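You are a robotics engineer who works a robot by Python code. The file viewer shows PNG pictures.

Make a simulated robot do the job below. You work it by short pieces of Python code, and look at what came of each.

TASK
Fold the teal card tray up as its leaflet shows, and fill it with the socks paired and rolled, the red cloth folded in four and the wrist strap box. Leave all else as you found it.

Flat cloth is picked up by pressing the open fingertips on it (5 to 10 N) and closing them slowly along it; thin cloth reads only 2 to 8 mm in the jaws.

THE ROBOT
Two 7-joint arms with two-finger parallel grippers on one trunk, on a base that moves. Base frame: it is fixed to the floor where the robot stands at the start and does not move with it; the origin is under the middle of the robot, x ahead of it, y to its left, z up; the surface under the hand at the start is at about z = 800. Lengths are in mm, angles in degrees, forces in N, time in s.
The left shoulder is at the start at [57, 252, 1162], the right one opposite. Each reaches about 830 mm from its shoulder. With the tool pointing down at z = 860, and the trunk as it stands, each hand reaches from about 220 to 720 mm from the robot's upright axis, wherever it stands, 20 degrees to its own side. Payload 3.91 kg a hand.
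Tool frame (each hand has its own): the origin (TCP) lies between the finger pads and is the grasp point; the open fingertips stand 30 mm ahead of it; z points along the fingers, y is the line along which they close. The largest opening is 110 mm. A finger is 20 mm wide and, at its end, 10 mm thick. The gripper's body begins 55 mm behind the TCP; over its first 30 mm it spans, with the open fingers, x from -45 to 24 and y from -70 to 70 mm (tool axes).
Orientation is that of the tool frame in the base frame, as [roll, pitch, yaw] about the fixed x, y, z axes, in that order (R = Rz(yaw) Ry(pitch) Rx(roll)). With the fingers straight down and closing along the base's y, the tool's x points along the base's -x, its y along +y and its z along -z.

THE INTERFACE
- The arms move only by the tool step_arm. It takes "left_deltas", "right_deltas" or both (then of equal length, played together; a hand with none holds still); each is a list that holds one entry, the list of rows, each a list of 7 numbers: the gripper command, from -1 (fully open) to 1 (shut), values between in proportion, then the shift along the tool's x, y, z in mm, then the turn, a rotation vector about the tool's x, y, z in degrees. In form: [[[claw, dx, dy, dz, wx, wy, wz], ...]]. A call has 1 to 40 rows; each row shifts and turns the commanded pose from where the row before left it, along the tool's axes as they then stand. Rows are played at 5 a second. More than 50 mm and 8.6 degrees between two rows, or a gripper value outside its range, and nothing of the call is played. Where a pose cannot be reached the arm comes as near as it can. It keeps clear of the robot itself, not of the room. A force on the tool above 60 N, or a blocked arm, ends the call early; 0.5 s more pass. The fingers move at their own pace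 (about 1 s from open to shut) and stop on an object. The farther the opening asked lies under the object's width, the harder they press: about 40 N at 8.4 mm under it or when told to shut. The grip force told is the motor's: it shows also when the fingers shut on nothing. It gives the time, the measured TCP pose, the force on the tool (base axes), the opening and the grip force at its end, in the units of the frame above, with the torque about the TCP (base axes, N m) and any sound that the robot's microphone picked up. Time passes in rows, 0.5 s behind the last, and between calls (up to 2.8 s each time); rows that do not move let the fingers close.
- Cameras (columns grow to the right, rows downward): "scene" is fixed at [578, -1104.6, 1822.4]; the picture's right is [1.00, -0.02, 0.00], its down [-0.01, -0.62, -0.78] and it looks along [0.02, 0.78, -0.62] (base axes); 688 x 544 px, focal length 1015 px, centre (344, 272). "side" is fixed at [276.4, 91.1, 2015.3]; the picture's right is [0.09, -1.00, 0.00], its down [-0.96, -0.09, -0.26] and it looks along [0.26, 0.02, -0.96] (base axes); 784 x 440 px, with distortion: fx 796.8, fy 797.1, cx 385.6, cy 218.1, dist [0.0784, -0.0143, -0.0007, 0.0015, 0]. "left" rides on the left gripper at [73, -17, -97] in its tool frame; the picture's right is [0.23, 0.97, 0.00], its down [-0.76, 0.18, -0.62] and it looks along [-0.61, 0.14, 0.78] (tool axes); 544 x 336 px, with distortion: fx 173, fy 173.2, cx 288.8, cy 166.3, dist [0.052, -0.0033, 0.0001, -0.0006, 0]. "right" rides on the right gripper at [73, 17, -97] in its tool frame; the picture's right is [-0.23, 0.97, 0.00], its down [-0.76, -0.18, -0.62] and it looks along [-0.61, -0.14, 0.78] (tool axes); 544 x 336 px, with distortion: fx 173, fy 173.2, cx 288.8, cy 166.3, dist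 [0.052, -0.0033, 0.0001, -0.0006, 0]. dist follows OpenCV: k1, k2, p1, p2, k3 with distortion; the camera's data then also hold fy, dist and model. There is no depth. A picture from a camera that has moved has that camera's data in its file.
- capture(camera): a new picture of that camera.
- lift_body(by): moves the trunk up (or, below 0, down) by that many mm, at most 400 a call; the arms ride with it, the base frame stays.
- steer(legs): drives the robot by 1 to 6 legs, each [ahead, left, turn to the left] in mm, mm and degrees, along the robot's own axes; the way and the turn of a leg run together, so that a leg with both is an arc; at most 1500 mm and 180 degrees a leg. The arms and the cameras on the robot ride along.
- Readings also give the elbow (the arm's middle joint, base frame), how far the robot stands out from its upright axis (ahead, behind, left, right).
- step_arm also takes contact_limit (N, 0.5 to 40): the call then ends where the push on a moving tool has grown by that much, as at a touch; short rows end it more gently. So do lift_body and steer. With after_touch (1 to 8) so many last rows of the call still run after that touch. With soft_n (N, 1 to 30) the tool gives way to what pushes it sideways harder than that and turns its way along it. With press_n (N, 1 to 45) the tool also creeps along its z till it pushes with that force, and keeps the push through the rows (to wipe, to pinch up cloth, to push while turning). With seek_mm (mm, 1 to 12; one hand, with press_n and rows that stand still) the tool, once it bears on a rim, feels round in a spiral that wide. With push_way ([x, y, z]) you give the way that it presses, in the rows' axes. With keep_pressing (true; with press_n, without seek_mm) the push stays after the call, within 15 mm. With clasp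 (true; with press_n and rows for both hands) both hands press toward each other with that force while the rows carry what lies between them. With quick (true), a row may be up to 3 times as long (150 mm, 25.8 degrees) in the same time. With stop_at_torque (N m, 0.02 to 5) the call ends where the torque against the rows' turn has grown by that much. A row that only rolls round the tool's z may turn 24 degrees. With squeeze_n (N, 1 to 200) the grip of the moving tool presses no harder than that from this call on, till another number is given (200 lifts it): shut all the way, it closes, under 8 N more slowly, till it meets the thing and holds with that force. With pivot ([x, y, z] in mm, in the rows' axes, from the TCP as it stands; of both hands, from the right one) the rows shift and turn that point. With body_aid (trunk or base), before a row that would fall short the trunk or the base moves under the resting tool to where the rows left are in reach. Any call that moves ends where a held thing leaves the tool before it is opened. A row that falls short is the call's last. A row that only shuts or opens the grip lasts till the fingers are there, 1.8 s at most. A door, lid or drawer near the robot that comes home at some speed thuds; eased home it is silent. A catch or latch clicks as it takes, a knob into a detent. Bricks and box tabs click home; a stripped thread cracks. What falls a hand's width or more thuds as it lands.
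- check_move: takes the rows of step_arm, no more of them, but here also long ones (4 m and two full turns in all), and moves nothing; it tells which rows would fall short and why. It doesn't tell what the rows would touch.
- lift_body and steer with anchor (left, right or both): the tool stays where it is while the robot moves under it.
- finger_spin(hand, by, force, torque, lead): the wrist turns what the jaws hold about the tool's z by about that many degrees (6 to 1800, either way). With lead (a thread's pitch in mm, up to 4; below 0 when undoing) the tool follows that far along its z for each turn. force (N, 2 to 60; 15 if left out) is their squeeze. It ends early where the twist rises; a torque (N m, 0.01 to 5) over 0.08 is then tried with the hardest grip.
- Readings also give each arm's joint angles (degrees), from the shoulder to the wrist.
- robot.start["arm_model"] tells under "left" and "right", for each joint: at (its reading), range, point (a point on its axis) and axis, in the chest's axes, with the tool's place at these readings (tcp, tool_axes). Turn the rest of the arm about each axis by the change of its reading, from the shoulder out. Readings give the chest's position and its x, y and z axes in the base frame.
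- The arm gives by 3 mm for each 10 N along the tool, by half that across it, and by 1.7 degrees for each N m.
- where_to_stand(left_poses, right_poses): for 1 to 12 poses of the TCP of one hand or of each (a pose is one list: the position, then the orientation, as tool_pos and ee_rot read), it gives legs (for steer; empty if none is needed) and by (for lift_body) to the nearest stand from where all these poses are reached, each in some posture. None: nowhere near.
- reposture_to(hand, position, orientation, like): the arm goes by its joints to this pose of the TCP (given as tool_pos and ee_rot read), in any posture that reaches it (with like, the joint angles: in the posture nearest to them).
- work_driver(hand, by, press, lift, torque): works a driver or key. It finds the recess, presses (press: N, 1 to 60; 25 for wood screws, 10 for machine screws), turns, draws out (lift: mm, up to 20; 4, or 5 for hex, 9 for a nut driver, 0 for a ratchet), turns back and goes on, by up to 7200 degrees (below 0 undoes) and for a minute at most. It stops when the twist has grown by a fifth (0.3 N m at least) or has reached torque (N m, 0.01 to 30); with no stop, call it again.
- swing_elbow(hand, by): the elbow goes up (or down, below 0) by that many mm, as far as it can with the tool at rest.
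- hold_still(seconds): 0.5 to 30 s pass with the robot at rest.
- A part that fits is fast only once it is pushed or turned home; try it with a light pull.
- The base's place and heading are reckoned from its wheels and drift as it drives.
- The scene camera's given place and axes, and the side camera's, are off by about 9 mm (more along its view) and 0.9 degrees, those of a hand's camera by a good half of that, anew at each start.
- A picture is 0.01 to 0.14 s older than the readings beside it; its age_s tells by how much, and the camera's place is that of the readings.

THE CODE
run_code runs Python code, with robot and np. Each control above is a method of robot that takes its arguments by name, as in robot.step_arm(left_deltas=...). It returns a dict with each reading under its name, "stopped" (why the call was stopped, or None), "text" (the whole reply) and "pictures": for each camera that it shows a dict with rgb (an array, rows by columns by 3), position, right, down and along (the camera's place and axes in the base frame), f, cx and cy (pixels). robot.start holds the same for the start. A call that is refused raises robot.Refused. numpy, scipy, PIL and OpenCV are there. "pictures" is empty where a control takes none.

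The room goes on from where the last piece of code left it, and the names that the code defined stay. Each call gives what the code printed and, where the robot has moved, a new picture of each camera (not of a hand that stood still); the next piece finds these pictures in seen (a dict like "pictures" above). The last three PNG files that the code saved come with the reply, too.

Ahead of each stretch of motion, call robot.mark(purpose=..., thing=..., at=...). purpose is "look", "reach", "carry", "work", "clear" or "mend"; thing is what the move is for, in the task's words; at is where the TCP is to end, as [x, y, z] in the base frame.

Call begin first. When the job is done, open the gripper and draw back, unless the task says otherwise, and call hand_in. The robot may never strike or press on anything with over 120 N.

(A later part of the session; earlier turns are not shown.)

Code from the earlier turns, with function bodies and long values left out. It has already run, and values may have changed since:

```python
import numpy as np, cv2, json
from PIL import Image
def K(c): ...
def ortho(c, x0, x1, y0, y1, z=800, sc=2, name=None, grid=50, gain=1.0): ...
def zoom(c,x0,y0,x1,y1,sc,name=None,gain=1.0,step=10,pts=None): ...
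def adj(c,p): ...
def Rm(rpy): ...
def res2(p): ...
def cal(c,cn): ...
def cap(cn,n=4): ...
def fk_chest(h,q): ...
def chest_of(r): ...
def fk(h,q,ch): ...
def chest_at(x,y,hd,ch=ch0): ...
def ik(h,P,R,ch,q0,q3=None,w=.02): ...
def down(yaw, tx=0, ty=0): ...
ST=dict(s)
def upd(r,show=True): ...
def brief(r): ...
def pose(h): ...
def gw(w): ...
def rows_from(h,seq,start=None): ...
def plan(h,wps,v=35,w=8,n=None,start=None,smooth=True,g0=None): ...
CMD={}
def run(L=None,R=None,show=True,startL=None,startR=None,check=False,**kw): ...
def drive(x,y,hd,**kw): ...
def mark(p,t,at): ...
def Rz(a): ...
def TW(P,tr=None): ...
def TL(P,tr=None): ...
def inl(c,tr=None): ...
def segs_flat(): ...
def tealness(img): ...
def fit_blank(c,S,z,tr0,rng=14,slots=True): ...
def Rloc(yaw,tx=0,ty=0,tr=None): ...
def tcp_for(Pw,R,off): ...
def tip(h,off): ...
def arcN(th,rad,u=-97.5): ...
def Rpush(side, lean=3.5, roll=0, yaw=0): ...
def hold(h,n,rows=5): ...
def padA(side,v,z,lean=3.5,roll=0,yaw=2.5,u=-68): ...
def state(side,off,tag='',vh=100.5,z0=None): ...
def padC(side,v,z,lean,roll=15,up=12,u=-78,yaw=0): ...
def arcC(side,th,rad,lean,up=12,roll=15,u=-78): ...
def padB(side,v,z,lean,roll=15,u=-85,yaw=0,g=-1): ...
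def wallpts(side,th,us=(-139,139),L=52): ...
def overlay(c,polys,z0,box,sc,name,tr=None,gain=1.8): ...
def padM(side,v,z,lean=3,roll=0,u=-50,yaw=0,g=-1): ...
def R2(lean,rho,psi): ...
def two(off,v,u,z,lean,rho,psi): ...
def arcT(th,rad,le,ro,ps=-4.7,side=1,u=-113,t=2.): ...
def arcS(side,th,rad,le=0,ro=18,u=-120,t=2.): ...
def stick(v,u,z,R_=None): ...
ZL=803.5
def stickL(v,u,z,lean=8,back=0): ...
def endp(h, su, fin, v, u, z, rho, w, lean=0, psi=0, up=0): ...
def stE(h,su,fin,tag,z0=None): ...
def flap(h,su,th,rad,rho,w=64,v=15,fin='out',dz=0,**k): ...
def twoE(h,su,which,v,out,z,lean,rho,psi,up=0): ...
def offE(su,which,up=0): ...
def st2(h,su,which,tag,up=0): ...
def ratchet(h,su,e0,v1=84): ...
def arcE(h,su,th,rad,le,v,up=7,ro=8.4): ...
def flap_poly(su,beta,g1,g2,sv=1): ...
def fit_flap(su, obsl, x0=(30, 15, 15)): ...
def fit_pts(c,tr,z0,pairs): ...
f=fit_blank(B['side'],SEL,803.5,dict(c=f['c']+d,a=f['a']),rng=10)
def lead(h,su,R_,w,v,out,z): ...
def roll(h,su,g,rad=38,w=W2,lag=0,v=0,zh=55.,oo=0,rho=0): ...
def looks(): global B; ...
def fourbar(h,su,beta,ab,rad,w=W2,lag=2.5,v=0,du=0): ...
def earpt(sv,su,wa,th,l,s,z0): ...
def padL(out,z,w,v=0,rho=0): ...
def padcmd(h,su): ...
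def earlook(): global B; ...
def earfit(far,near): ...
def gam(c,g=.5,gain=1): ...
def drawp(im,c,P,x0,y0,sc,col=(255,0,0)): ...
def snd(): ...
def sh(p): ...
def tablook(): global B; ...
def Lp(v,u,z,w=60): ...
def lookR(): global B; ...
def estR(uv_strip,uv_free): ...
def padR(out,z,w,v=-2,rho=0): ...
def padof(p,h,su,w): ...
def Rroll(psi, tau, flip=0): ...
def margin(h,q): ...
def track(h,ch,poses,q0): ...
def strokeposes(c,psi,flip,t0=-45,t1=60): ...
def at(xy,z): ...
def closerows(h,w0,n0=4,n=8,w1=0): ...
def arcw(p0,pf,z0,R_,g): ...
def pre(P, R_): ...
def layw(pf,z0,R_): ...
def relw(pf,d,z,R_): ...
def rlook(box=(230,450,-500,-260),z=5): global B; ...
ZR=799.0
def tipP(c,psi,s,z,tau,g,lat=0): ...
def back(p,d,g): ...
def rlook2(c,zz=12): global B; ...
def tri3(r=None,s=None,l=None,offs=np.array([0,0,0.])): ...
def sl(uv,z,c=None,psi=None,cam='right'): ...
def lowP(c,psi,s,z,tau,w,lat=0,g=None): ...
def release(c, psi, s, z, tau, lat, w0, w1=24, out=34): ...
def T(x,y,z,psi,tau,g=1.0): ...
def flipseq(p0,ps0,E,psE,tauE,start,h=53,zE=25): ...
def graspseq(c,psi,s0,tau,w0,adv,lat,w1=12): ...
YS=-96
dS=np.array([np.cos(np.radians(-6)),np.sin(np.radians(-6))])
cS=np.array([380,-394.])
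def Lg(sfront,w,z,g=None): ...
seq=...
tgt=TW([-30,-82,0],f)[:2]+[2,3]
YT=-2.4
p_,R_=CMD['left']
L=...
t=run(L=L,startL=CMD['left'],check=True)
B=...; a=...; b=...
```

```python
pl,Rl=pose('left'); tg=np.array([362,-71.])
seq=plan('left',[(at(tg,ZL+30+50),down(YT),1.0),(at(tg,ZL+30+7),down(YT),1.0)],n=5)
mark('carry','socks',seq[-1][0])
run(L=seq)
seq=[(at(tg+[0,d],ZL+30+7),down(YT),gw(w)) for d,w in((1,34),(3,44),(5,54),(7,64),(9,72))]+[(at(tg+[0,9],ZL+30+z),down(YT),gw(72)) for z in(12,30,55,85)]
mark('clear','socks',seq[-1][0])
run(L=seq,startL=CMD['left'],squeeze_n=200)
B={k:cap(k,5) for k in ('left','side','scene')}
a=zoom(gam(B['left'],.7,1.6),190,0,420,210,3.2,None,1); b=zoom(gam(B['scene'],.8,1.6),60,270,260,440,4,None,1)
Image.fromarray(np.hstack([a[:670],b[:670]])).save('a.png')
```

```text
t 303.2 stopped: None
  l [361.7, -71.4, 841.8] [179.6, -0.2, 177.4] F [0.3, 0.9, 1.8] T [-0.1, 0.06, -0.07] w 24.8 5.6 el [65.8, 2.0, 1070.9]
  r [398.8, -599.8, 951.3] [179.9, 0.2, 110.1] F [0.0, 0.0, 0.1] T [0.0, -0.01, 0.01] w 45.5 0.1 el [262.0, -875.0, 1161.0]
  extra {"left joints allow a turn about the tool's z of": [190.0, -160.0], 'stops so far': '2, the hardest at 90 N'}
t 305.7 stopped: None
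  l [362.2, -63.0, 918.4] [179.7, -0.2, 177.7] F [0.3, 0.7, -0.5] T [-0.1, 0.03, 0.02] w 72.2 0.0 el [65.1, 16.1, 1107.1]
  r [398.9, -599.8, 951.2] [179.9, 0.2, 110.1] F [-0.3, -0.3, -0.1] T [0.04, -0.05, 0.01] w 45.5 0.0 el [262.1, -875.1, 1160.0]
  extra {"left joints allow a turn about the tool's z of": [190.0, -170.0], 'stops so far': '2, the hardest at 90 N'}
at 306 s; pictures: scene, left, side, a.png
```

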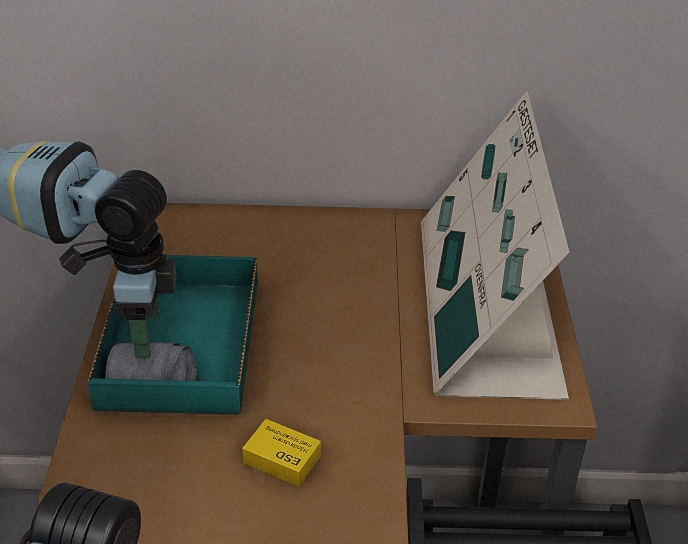

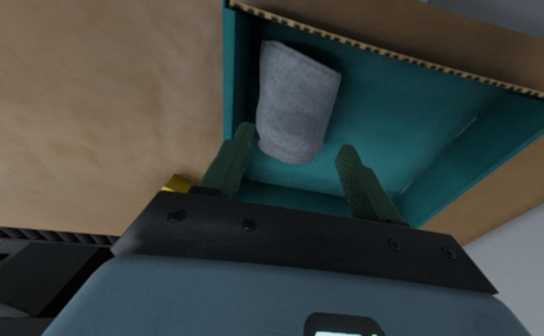

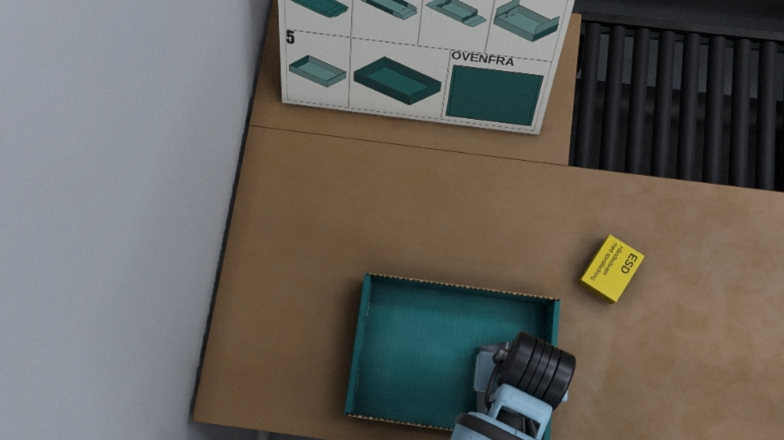

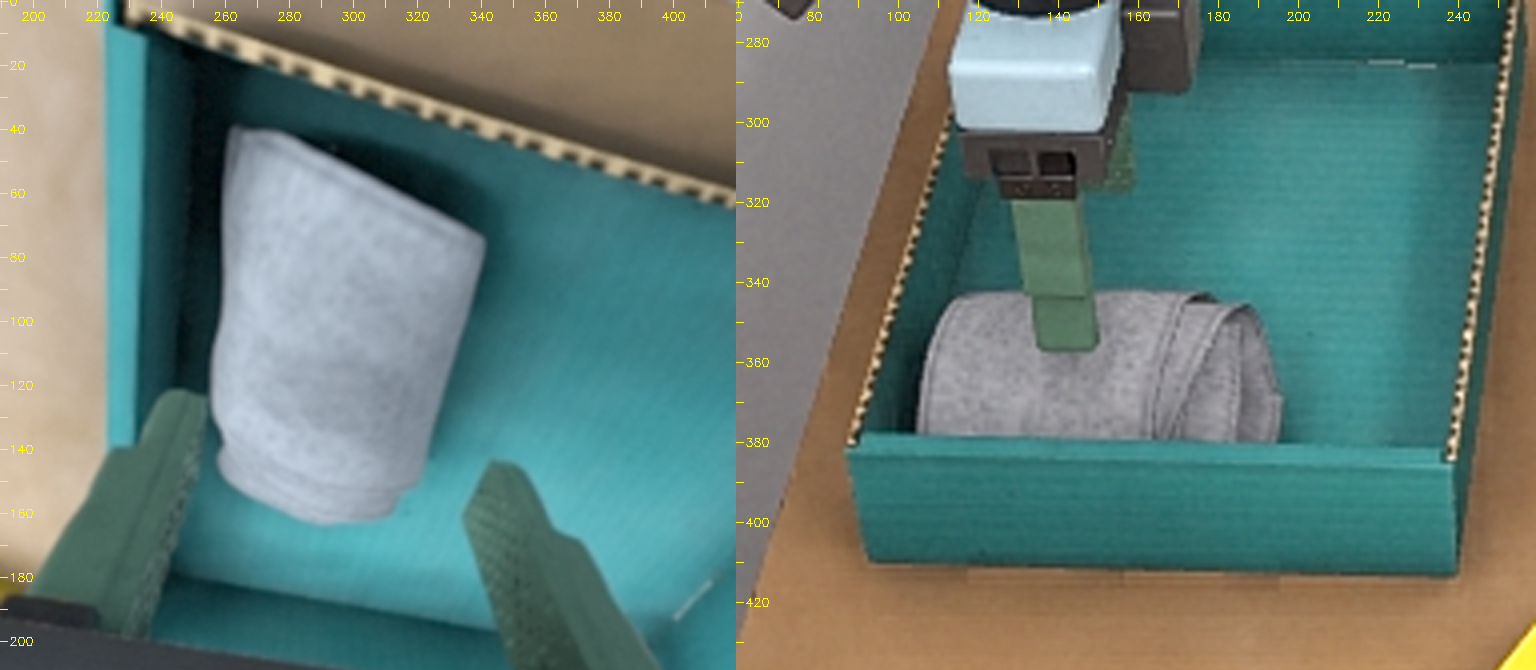

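```python
B['right']=cap('right',8)
zoom(gam(B['right'],.6,1.5),0,0,272,336,2.6,'a.png',1,step=20)
ortho(B['right'],-900,500,-2200,-300,0,.6,'b.png',200,2.2)
qL=np.array(ST['left_joint angles']); qR=np.array(ST['right_joint angles'])
def foldposes(p0,p1,psi,tE,z0):
    out=[]
    for a,z,ta in((0,1,0),(.15,70,8),(.5,115,22),(.85,70,35),(1,12,tE),(1.1,35,tE)):
        R_=Rroll(psi,ta,0); out.append((at(np.array(p0)+(np.array(p1)-p0)*a,z0+z)-R_[:,2]*30,R_))
    return out
for b in[(-149,-462,0),(-110,-560,-10),(-110,-600,0),(-130,-620,-8),(-130,-690,0),(-100,-650,0),(-150,-690,0)]:
    ch=chest_at(*b); row=[]
    for h,p0,p1,q in(('left',(483,-612),(262,-594),qL+[0,0,0,0,0,0,90]),('right',(472,-800),(251,-782),qR)):
        ps=foldposes(p0,p1,175.4,45,800); q,_,_=ik(h,*ps[0],ch,q)
        e,m,qs=track(h,ch,ps,q); row.append((round(e,1),None if m is None else round(m)))
    print(b,row)
```

```text
(-149, -462, 0) [(np.float64(53.5), None), (np.float64(11.7), None)]
(-110, -560, -10) [(np.float64(0.0), 0), (np.float64(9.9), None)]
(-110, -600, 0) [(np.float64(0.0), 5), (np.float64(22.9), None)]
(-130, -620, -8) [(np.float64(0.0), 3), (np.float64(0.0), 0)]
(-130, -690, 0) [(np.float64(0.0), 4), (np.float64(0.0), 0)]
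(-100, -650, 0) [(np.float64(0.0), 5), (np.float64(6.9), 0)]
(-150, -690, 0) [(np.float64(0.0), 6), (np.float64(0.0), 0)]
at 306 s; pictures: a.png, b.png
```

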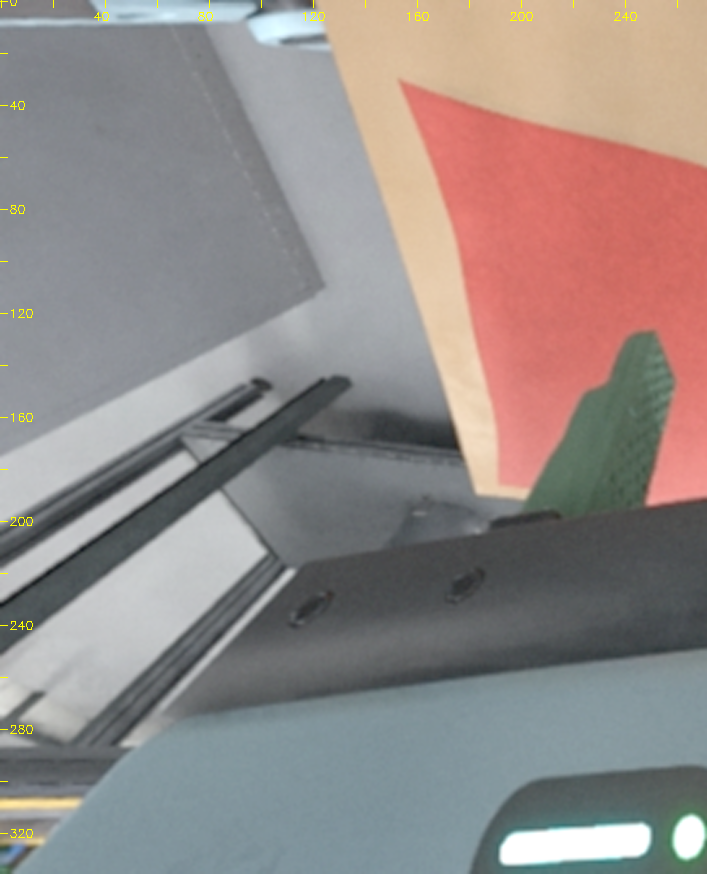

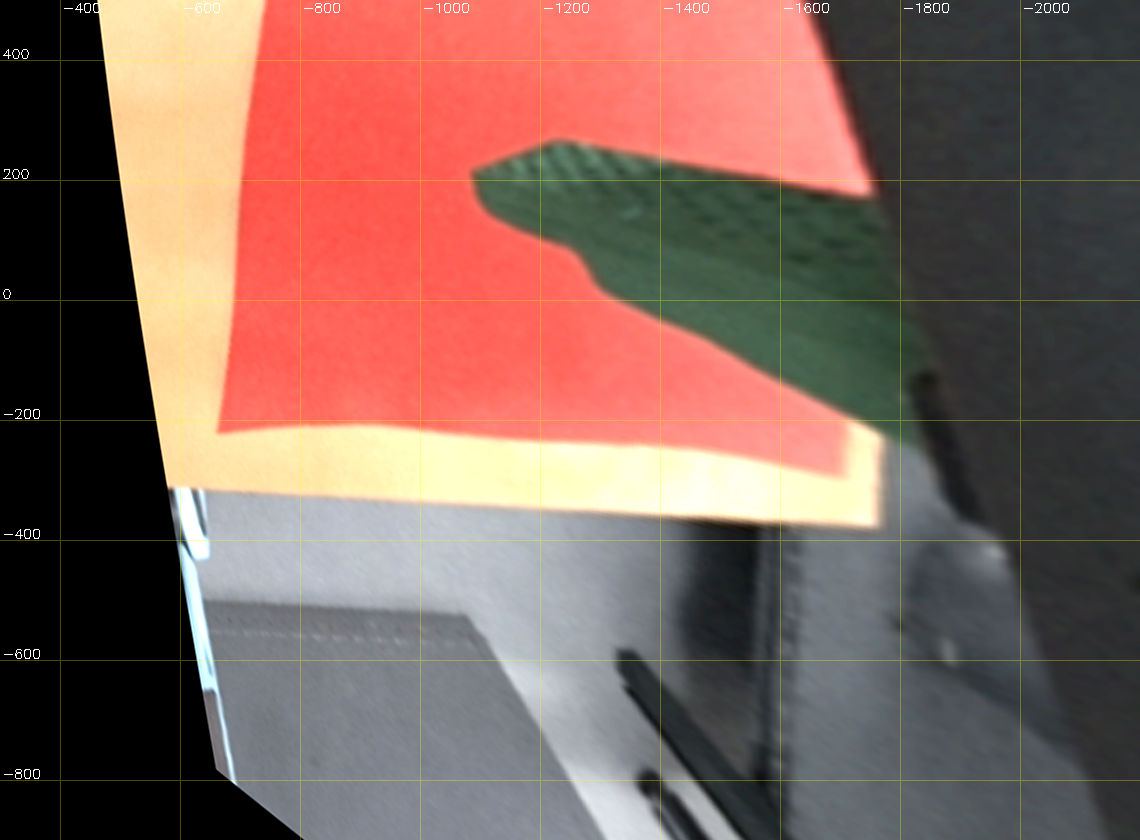

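```python
BX,BY,BH=-135,-675,-2
x0,y0,h0=ST['robot x, y, heading']
RC=Rroll(175.4,0,0)
eL=pre(np.array([474,-612,905.]),RC); eR=pre(np.array([464,-796,905.]),RC); print(eL[0],eR[0])
L=plan('left',[(*eL,gw(32))],v=32,w=8.3); R=plan('right',[(*eR,gw(32))],n=len(L))
t=run(L=L,R=R,check=True); print(len(L),t[:400])
if t.startswith('every row'):
    mark('reach','red cloth',[464,-796,905])
    run(L=L,R=R,show=False)
    drive(BX,BY,BH)
    B={k:cap(k,5) for k in ('left','right')}
    a=ortho(B['left'],200,560,-870,-520,ZL+1,1.9,None,50,1.4); b=ortho(B['right'],200,560,-870,-520,ZR+1,1.9,None,50,1.4)
    Image.fromarray(np.hstack([a,b])).save('a.png')
```

```text
[ 394.24 -179.24  905.  ] [ 452.68 -354.    905.  ]
9 every row is in reach
t 310.8 stopped: None
  l [471.8, -589.7, 905.6] [-179.7, 0.1, 86.5] F [0.7, 0.5, -0.1] T [-0.07, 0.09, 0.0] w 32.2 0.1 el [252.0, -373.8, 1106.1]
  r [466.6, -775.0, 904.2] [-179.9, 0.3, 86.2] F [-0.2, -0.2, -0.1] T [0.01, -0.03, 0.01] w 31.5 0.0 el [243.1, -983.0, 1129.0]
  extra {'stops so far': '2, the hardest at 90 N'}
[-136.6, -667.1, -1.0] [-96.5, -666.6, 1175.0]
at 311 s; pictures: scene, right, left, side, a.png
```

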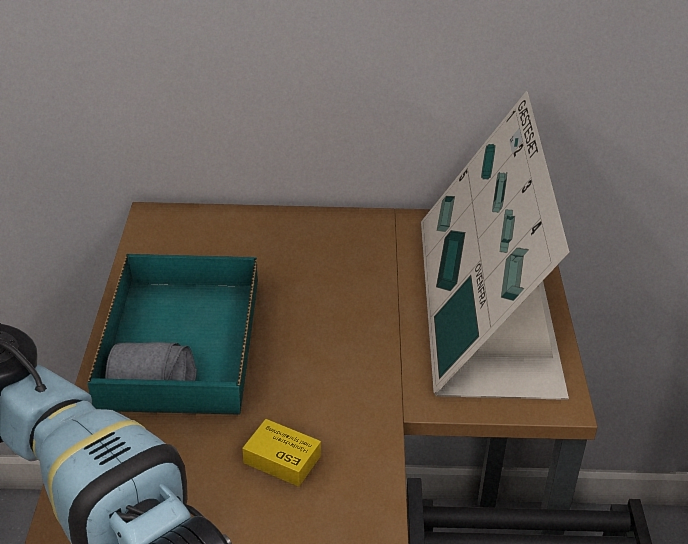

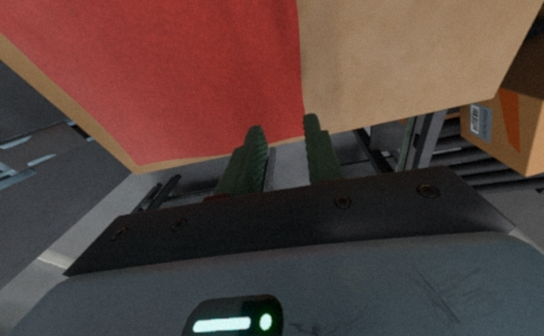

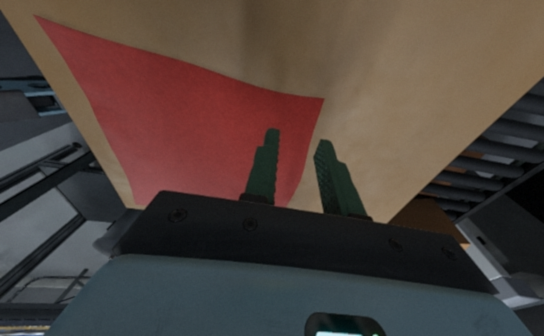

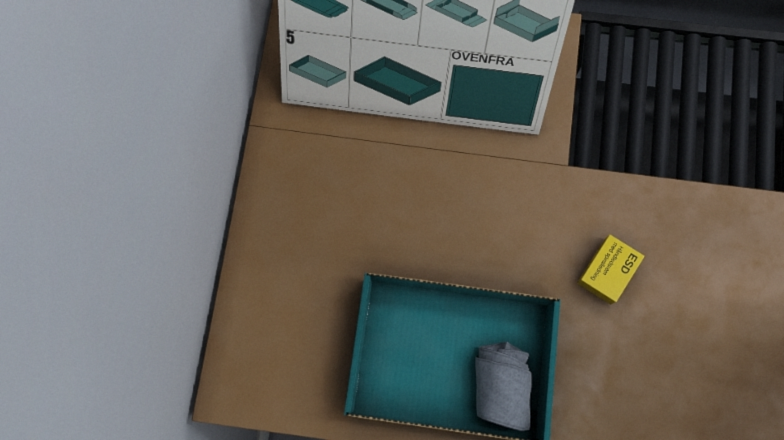

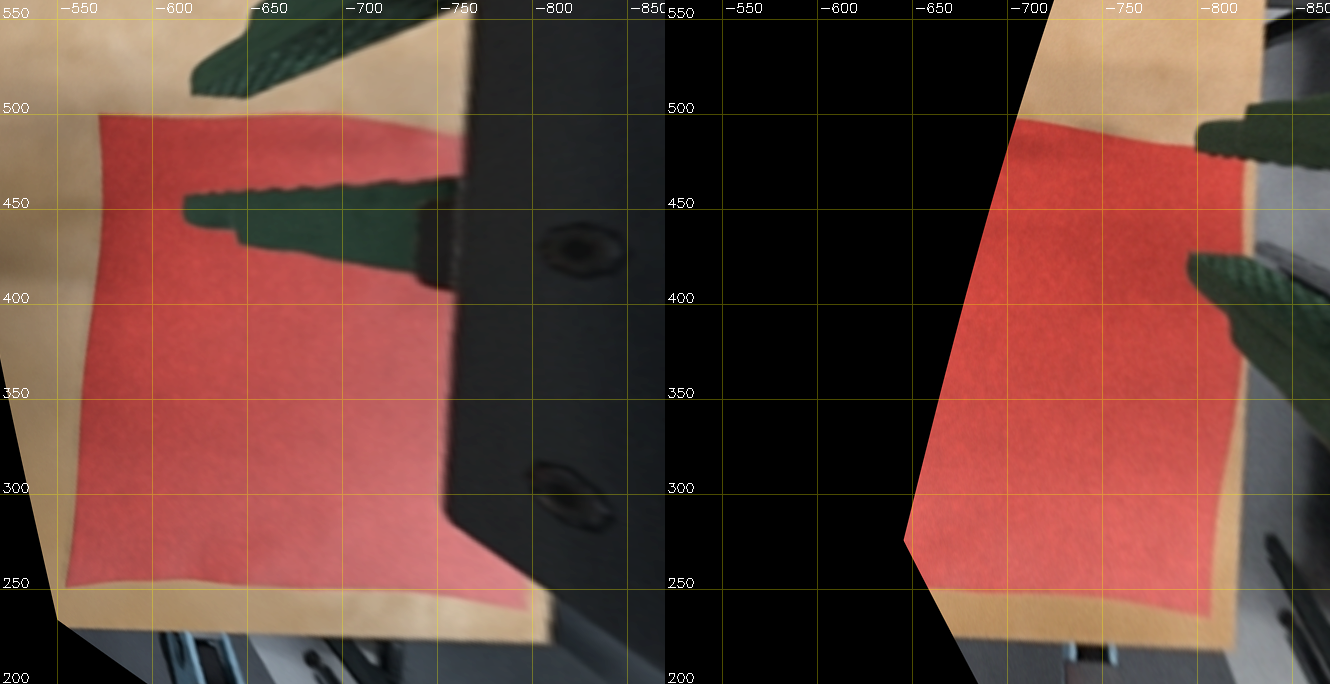

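```python
dC=np.array([np.cos(np.radians(175.4)),np.sin(np.radians(175.4))])
XL=np.array([461,-595.5]); XR=np.array([444.5,-797.5])   # where the inner (front) pads stand
def cp(X,w,z,g=None): return (at(X-dC*w/2,z),RC,gw(w) if g is None else g)
L=plan('left',[cp(XL,32,ZL+30+20),cp(XL,32,ZL+30+5)],n=4); R=plan('right',[cp(XR,32,ZR+30+20),cp(XR,32,ZR+30+5)],n=4)
def cw(X,z0,tE=45):
    Y=None
mark('reach','red cloth',cp(XR,2,ZR+31)[0])
t=run(L=L,R=R,check=True); print(t[:300])
if t.startswith('every row'):
    run(L=L,R=R,show=False)
    def cl(X,z): return [cp(X,32,z)]*4+[cp(X,w+2,z,gw(w)) for w in(27,22,17,12,7)]+[cp(X,4,z,1.0),cp(X,2,z,1.0),cp(X,2,z,1.0)]
    run(L=cl(XL,ZL+35),R=cl(XR,ZR+35),startL=CMD['left'],startR=CMD['right'],press_n=7,squeeze_n=200)
    B={k:cap(k,5) for k in ('left','right')}
    a=zoom(gam(B['left'],.8,1.4),190,50,400,210,3.2,None,1); b=zoom(gam(B['right'],.8,1.4),170,40,380,200,3.2,None,1)
    Image.fromarray(np.hstack([a,b])).save('a.png')
```

```text
every row is in reach
t 314.8 stopped: None
  l [462.9, -596.2, 836.8] [179.8, -0.1, 85.3] F [2.2, -0.2, 6.6] T [-0.06, 0.05, 0.0] w 0.0 8.7 el [244.0, -383.0, 1070.0]
  r [446.0, -797.4, 829.7] [179.6, -0.2, 85.4] F [0.6, 0.8, 8.1] T [-0.05, -0.02, 0.01] w 0.0 20.1 el [230.0, -1008.0, 1091.0]
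  extra {"left joints allow a turn about the tool's z of": [120.0, -250.0], "right joints allow a turn about the tool's z of": [210.0, -130.0], 'stops so far': '2, the hardest at 90 N'}
at 315 s; pictures: scene, right, left, side, a.png
```

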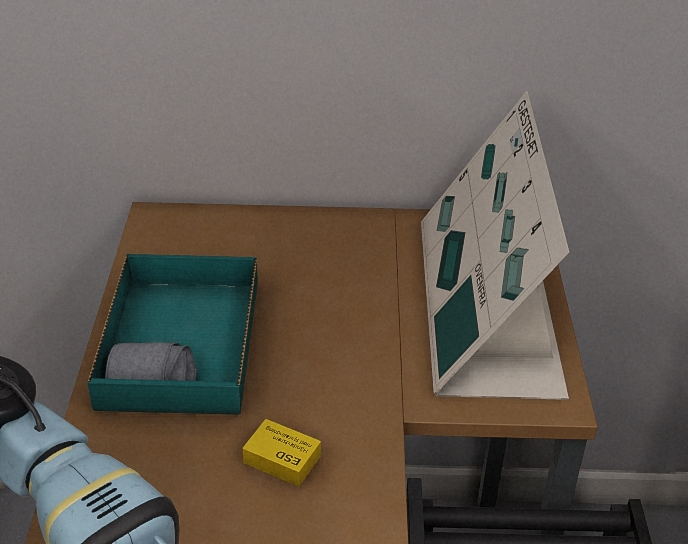

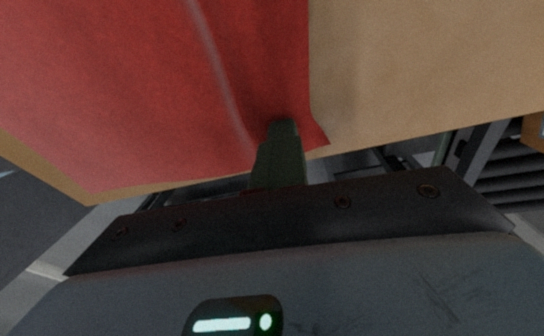

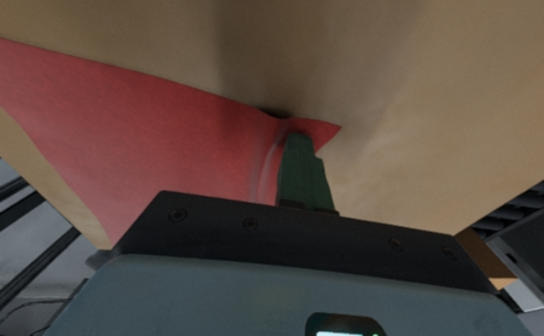

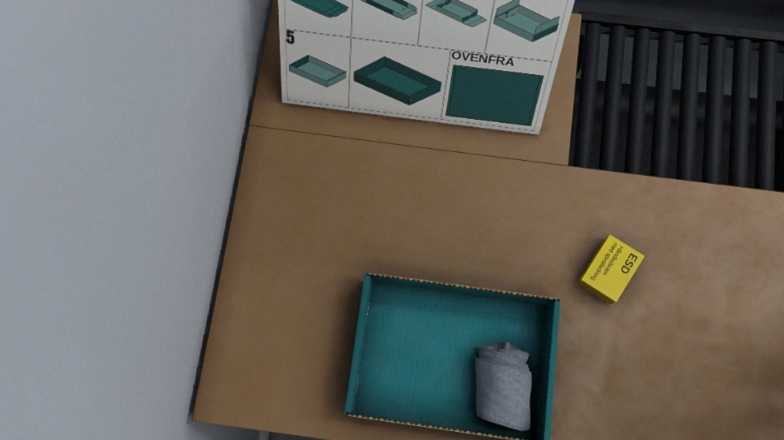

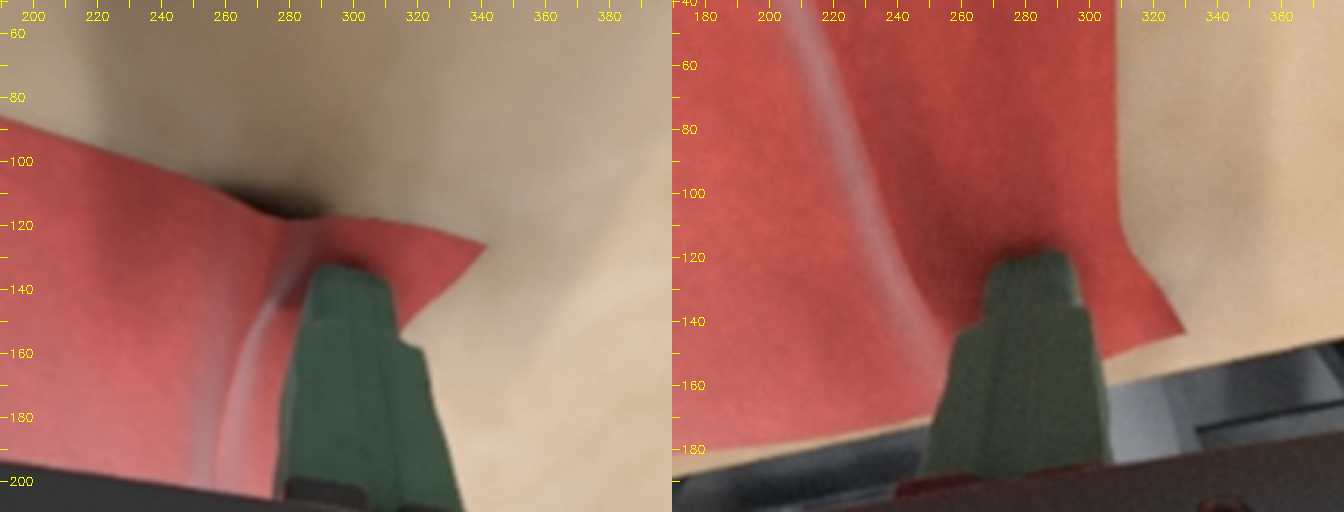

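```python
a=ortho(B['left'],370,520,-720,-540,ZL+3,3.6,None,20,1.4); b=ortho(B['right'],370,520,-860,-680,ZR+2,3.6,None,20,1.4)
Image.fromarray(np.hstack([a,b])).save('a.png')
a=ortho(B['left'],200,560,-870,-520,ZL+3,1.9,None,50,1.4); b=ortho(B['right'],200,560,-870,-520,ZR+1,1.9,None,50,1.4)
Image.fromarray(np.hstack([a,b])).save('b.png')
```

```text
at 315 s; pictures: a.png, b.png
```

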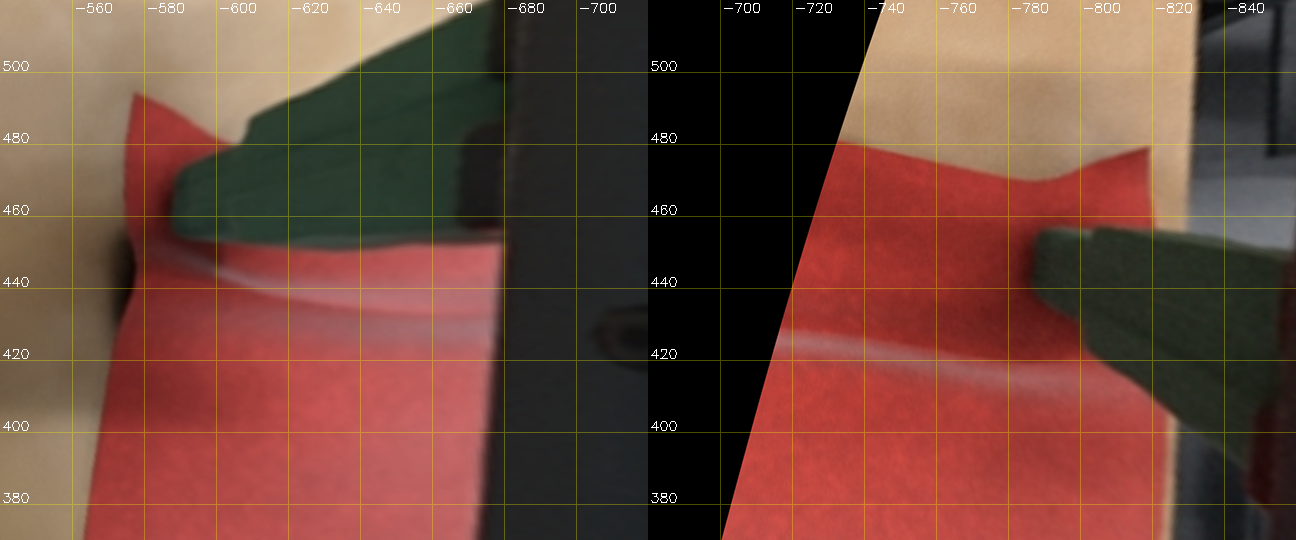

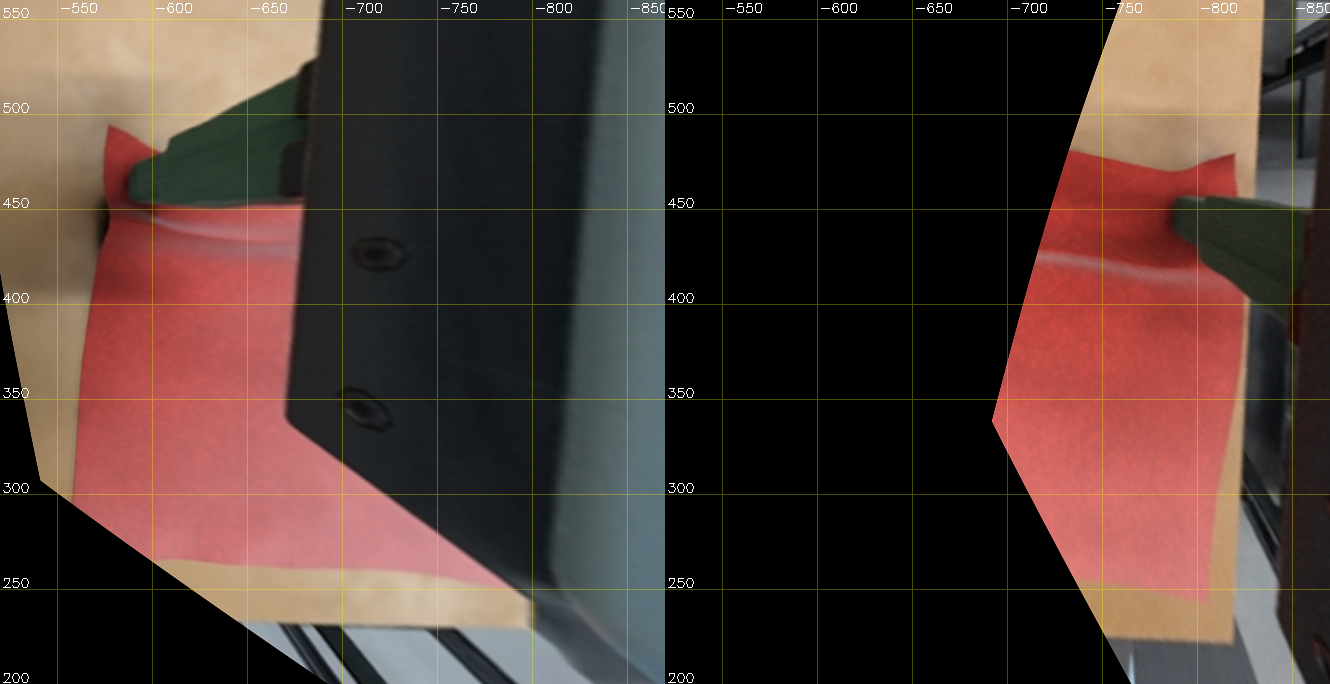

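```python
ZL2,ZR2=806.0,799.3
cL=np.array([444,-597.]); cR=np.array([424,-794.]); wL,wR=52,56
pl,_=pose('left'); pr,_=pose('right')
def regrip(p0,c,w,z0): return [(at(p0[:2],z0+30+12),RC,gw(8)),(at(p0[:2]*.6+c*.4,z0+30+24),RC,gw(w*.6)),(at(c,z0+30+24),RC,gw(w)),(at(c,z0+30+12),RC,gw(w)),(at(c,z0+30+6),RC,gw(w))]
mark('mend','red cloth',at(cR,ZR2+31))
run(L=regrip(pl,cL,wL,ZL2),R=regrip(pr,cR,wR,ZR2),show=False)
def slowclose(h,w0,n0=3,n=14):
    p_,R_=CMD[h]; return [(p_,R_,gw(w0))]*n0+[(p_,R_,gw(w)) for w in np.linspace(w0,5,n+1)[1:]]+[(p_,R_,1.0)]*2
run(L=slowclose('left',wL),R=slowclose('right',wR),startL=CMD['left'],startR=CMD['right'],press_n=8,squeeze_n=25)
B={k:cap(k,5) for k in ('left','right')}
a=zoom(gam(B['left'],.8,1.4),190,50,400,210,3.2,None,1); b=zoom(gam(B['right'],.8,1.4),170,40,380,200,3.2,None,1)
Image.fromarray(np.hstack([a,b])).save('a.png')
```

```text
t 328.4 stopped: None
  l [443.1, -597.3, 836.7] [179.8, 0.2, 85.4] F [-0.8, -0.1, 8.4] T [-0.02, 0.09, 0.03] w 2.3 24.0 el [239.9, -367.7, 1063.0]
  r [422.9, -792.6, 829.5] [180.0, -0.3, 85.6] F [0.4, 2.6, 6.6] T [0.01, -0.04, 0.0] w 2.1 24.3 el [226.1, -1020.1, 1090.0]
  extra {'left_mean force': [0.69, 0.51, 7.96], 'right_mean force': [0.05, -0.1, 7.78], "left joints allow a turn about the tool's z of": [130.0, -220.0], "right joints allow a turn about the tool's z of": [230.0, -140.0], 'stops so far': '2, the hardest at 90 N'}
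at 328 s; pictures: scene, right, left, side, a.png
```

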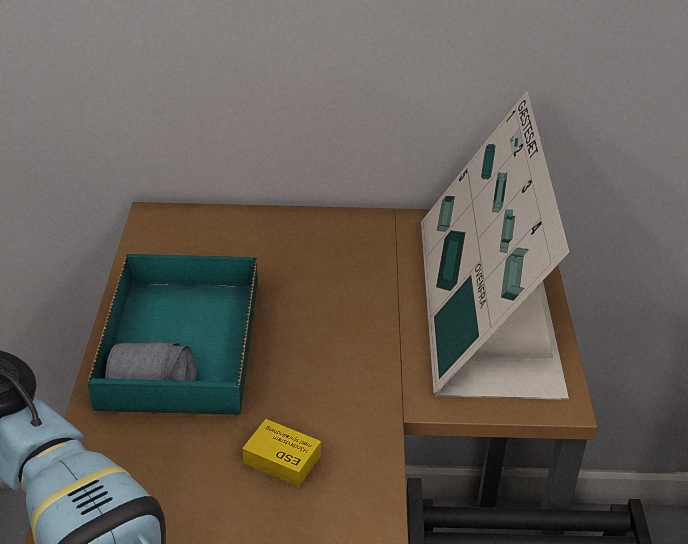

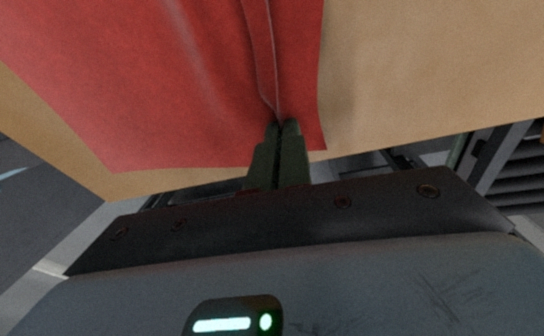

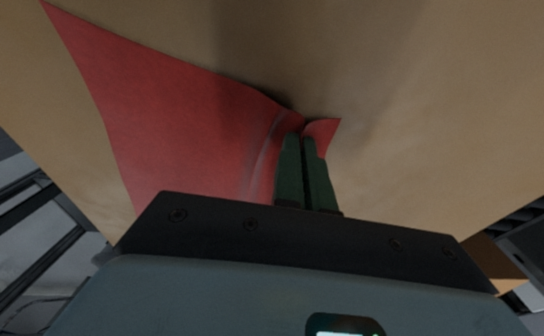

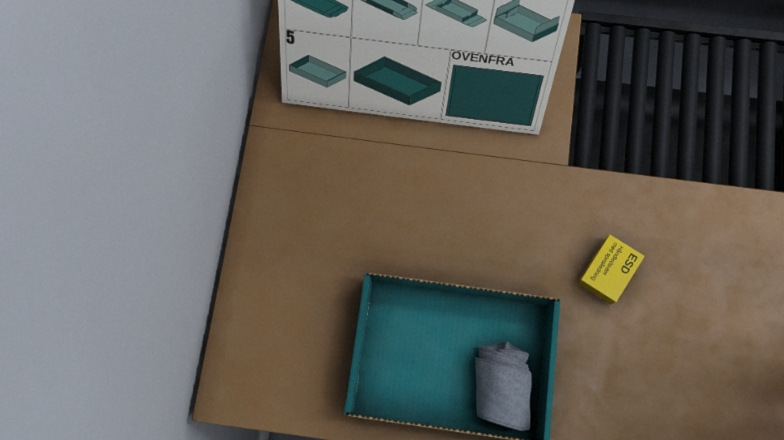

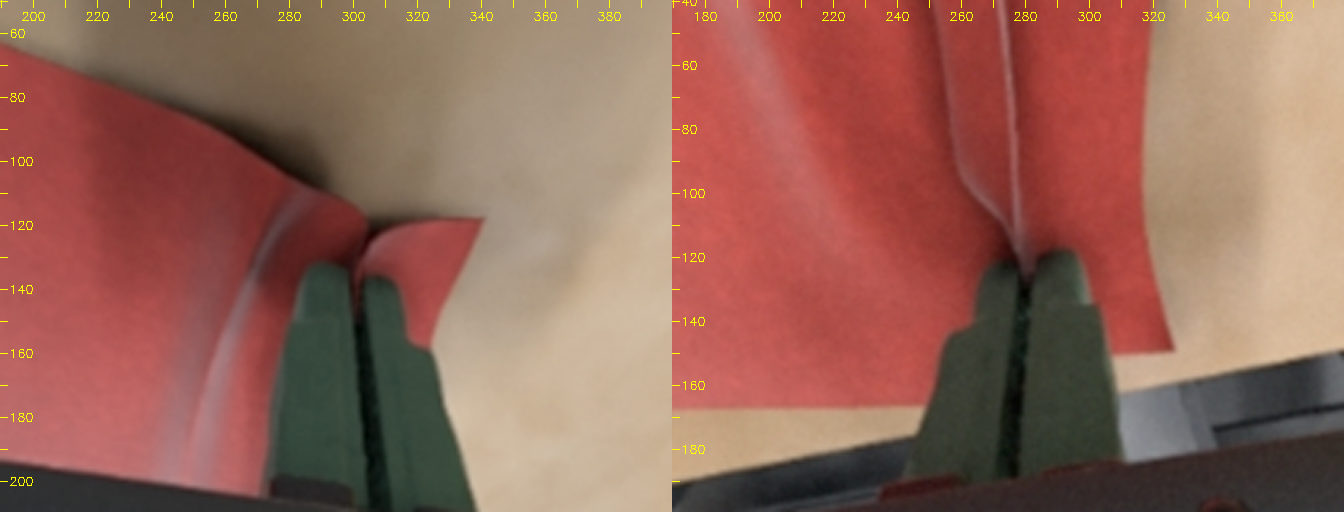

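```python
pl,_=pose('left'); pr,_=pose('right')
def both(wps,v=30,start=None):
    L=plan('left',[(at(pl[:2]+[dx,dy],ZL2+30+z),RC,1.0) for dx,dy,z in wps],v=v,start=start and CMD['left'])
    R=plan('right',[(at(pr[:2]+[dx,dy],ZR2+30+z),RC,1.0) for dx,dy,z in wps],n=len(L),start=start and CMD['right'])
    return L,R
L,R=both([(0,2,25),(-10,20,120),(0,45,190),(8,50,215)],v=24)
t=run(L=L,R=R,check=True); print(len(L),t[:400])
if t.startswith('every row'):
    mark('work','red cloth: first fold',R[-1][0])
    run(L=L,R=R)
    B={k:cap(k,4) for k in ('left','right')}
    zoom(gam(B['left'],.8,1.4),100,0,444,220,3.5,'a.png',1); zoom(gam(B['right'],.8,1.4),100,0,444,220,3.5,'b.png',1)
```

```text
10 every row is in reach
t 330.9 stopped: None
  l [451.9, -546.9, 1046.3] [-179.3, 0.1, 85.3] F [0.6, -1.4, -0.4] T [-0.1, 0.11, 0.0] w 2.3 23.6 el [249.0, -329.0, 1163.1]
  r [433.3, -742.7, 1039.7] [-179.5, 0.5, 85.4] F [-0.6, 1.4, 0.1] T [0.06, -0.12, 0.01] w 2.1 24.1 el [243.9, -980.9, 1193.0]
  extra {"left joints allow a turn about the tool's z of": [130.0, -210.0], "right joints allow a turn about the tool's z of": [200.0, -140.0], 'stops so far': '2, the hardest at 90 N'}
at 331 s; pictures: scene, right, left, side, a.png, b.png
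```

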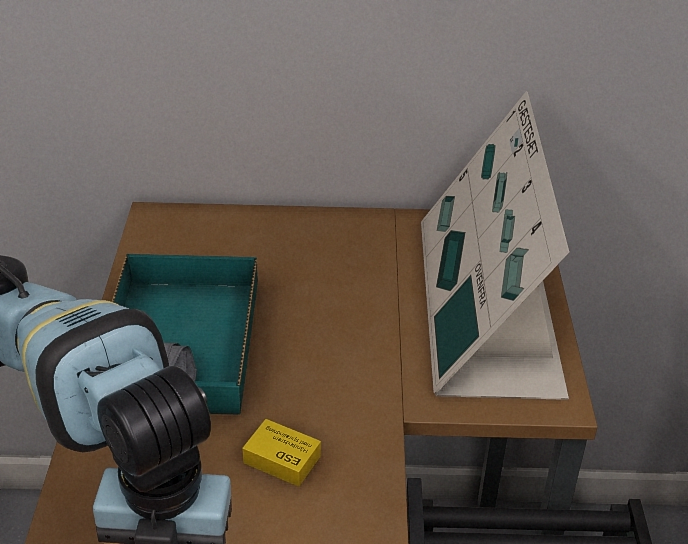

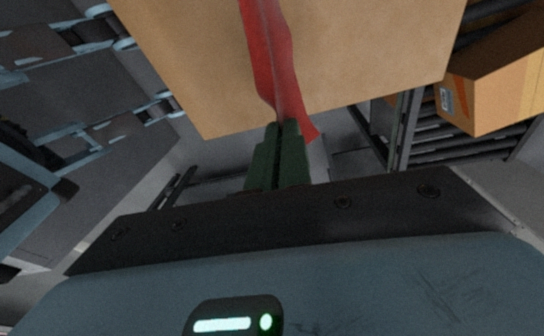

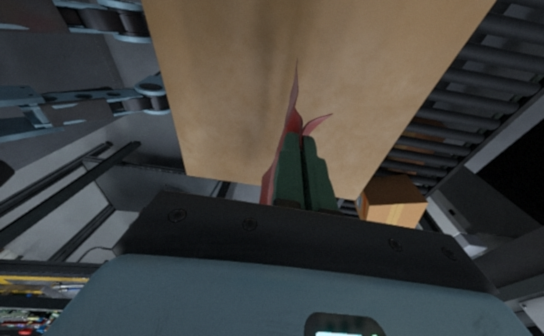

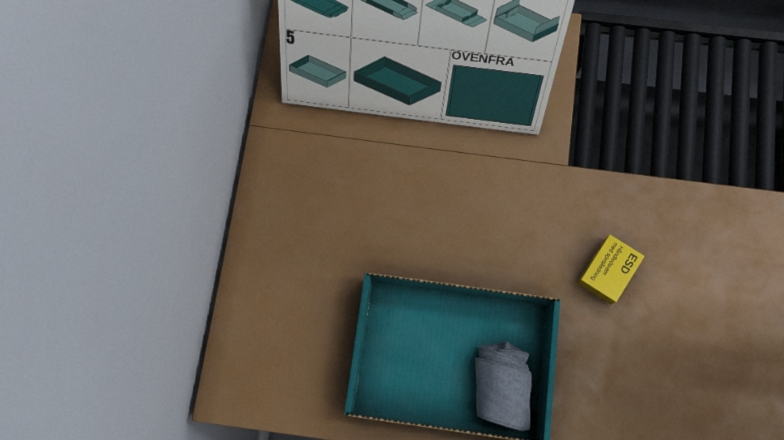

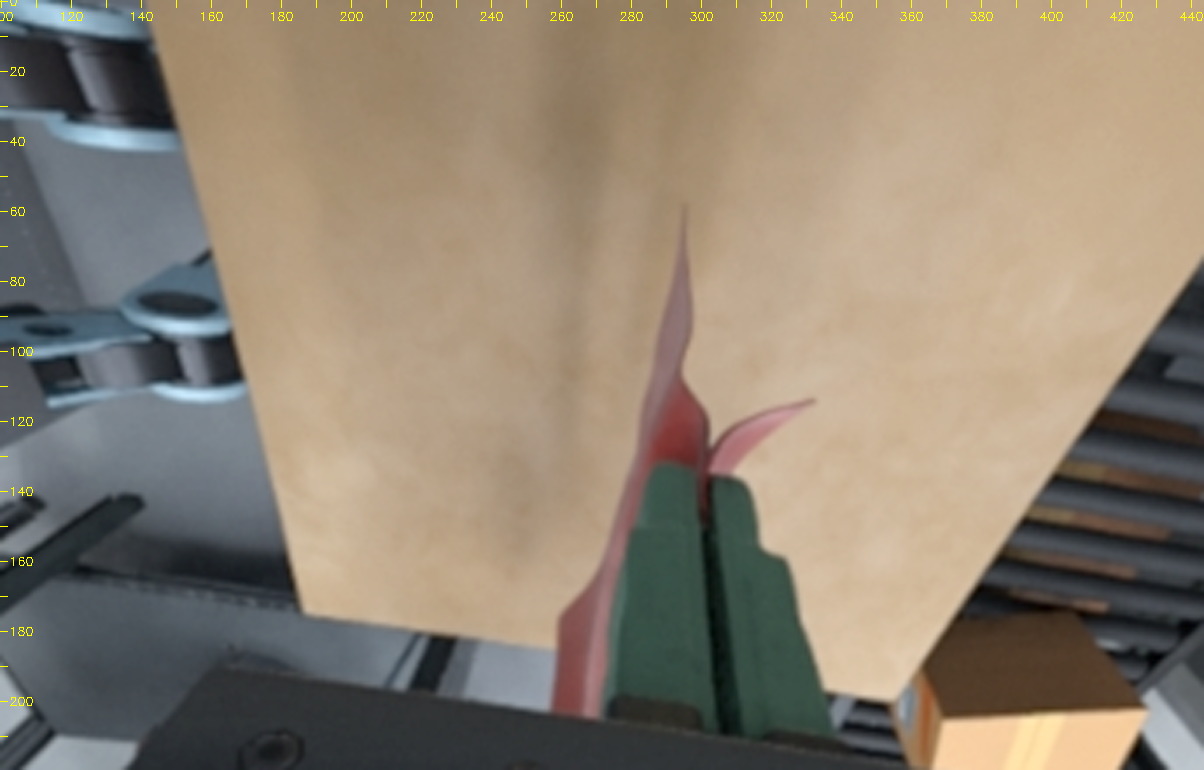

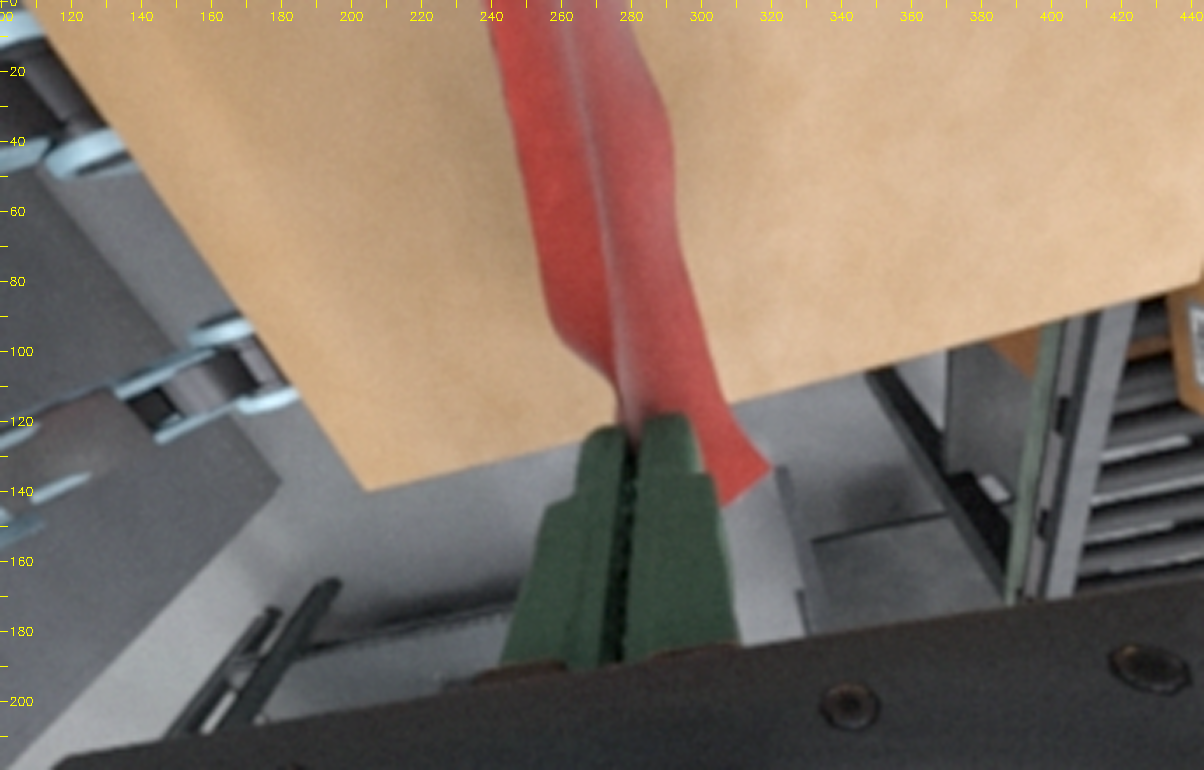

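```python
import inspect
print(pose('left'),pose('right'))
print(pl,pr,dC)
```

```text
(array([ 451.9, -546.9, 1046.3]), array([[ 0.08,  1.  , -0.01],
       [ 1.  , -0.08, -0.  ],
       [-0.  , -0.01, -1.  ]])) (array([ 433.3, -742.7, 1039.7]), array([[ 0.08,  1.  , -0.01],
       [ 1.  , -0.08, -0.01],
       [-0.01, -0.01, -1.  ]]))
[ 443.1 -597.3  836.7] [ 422.9 -792.6  829.5] [-1.    0.08]
at 331 s; pictures: none, as the robot has not moved
```

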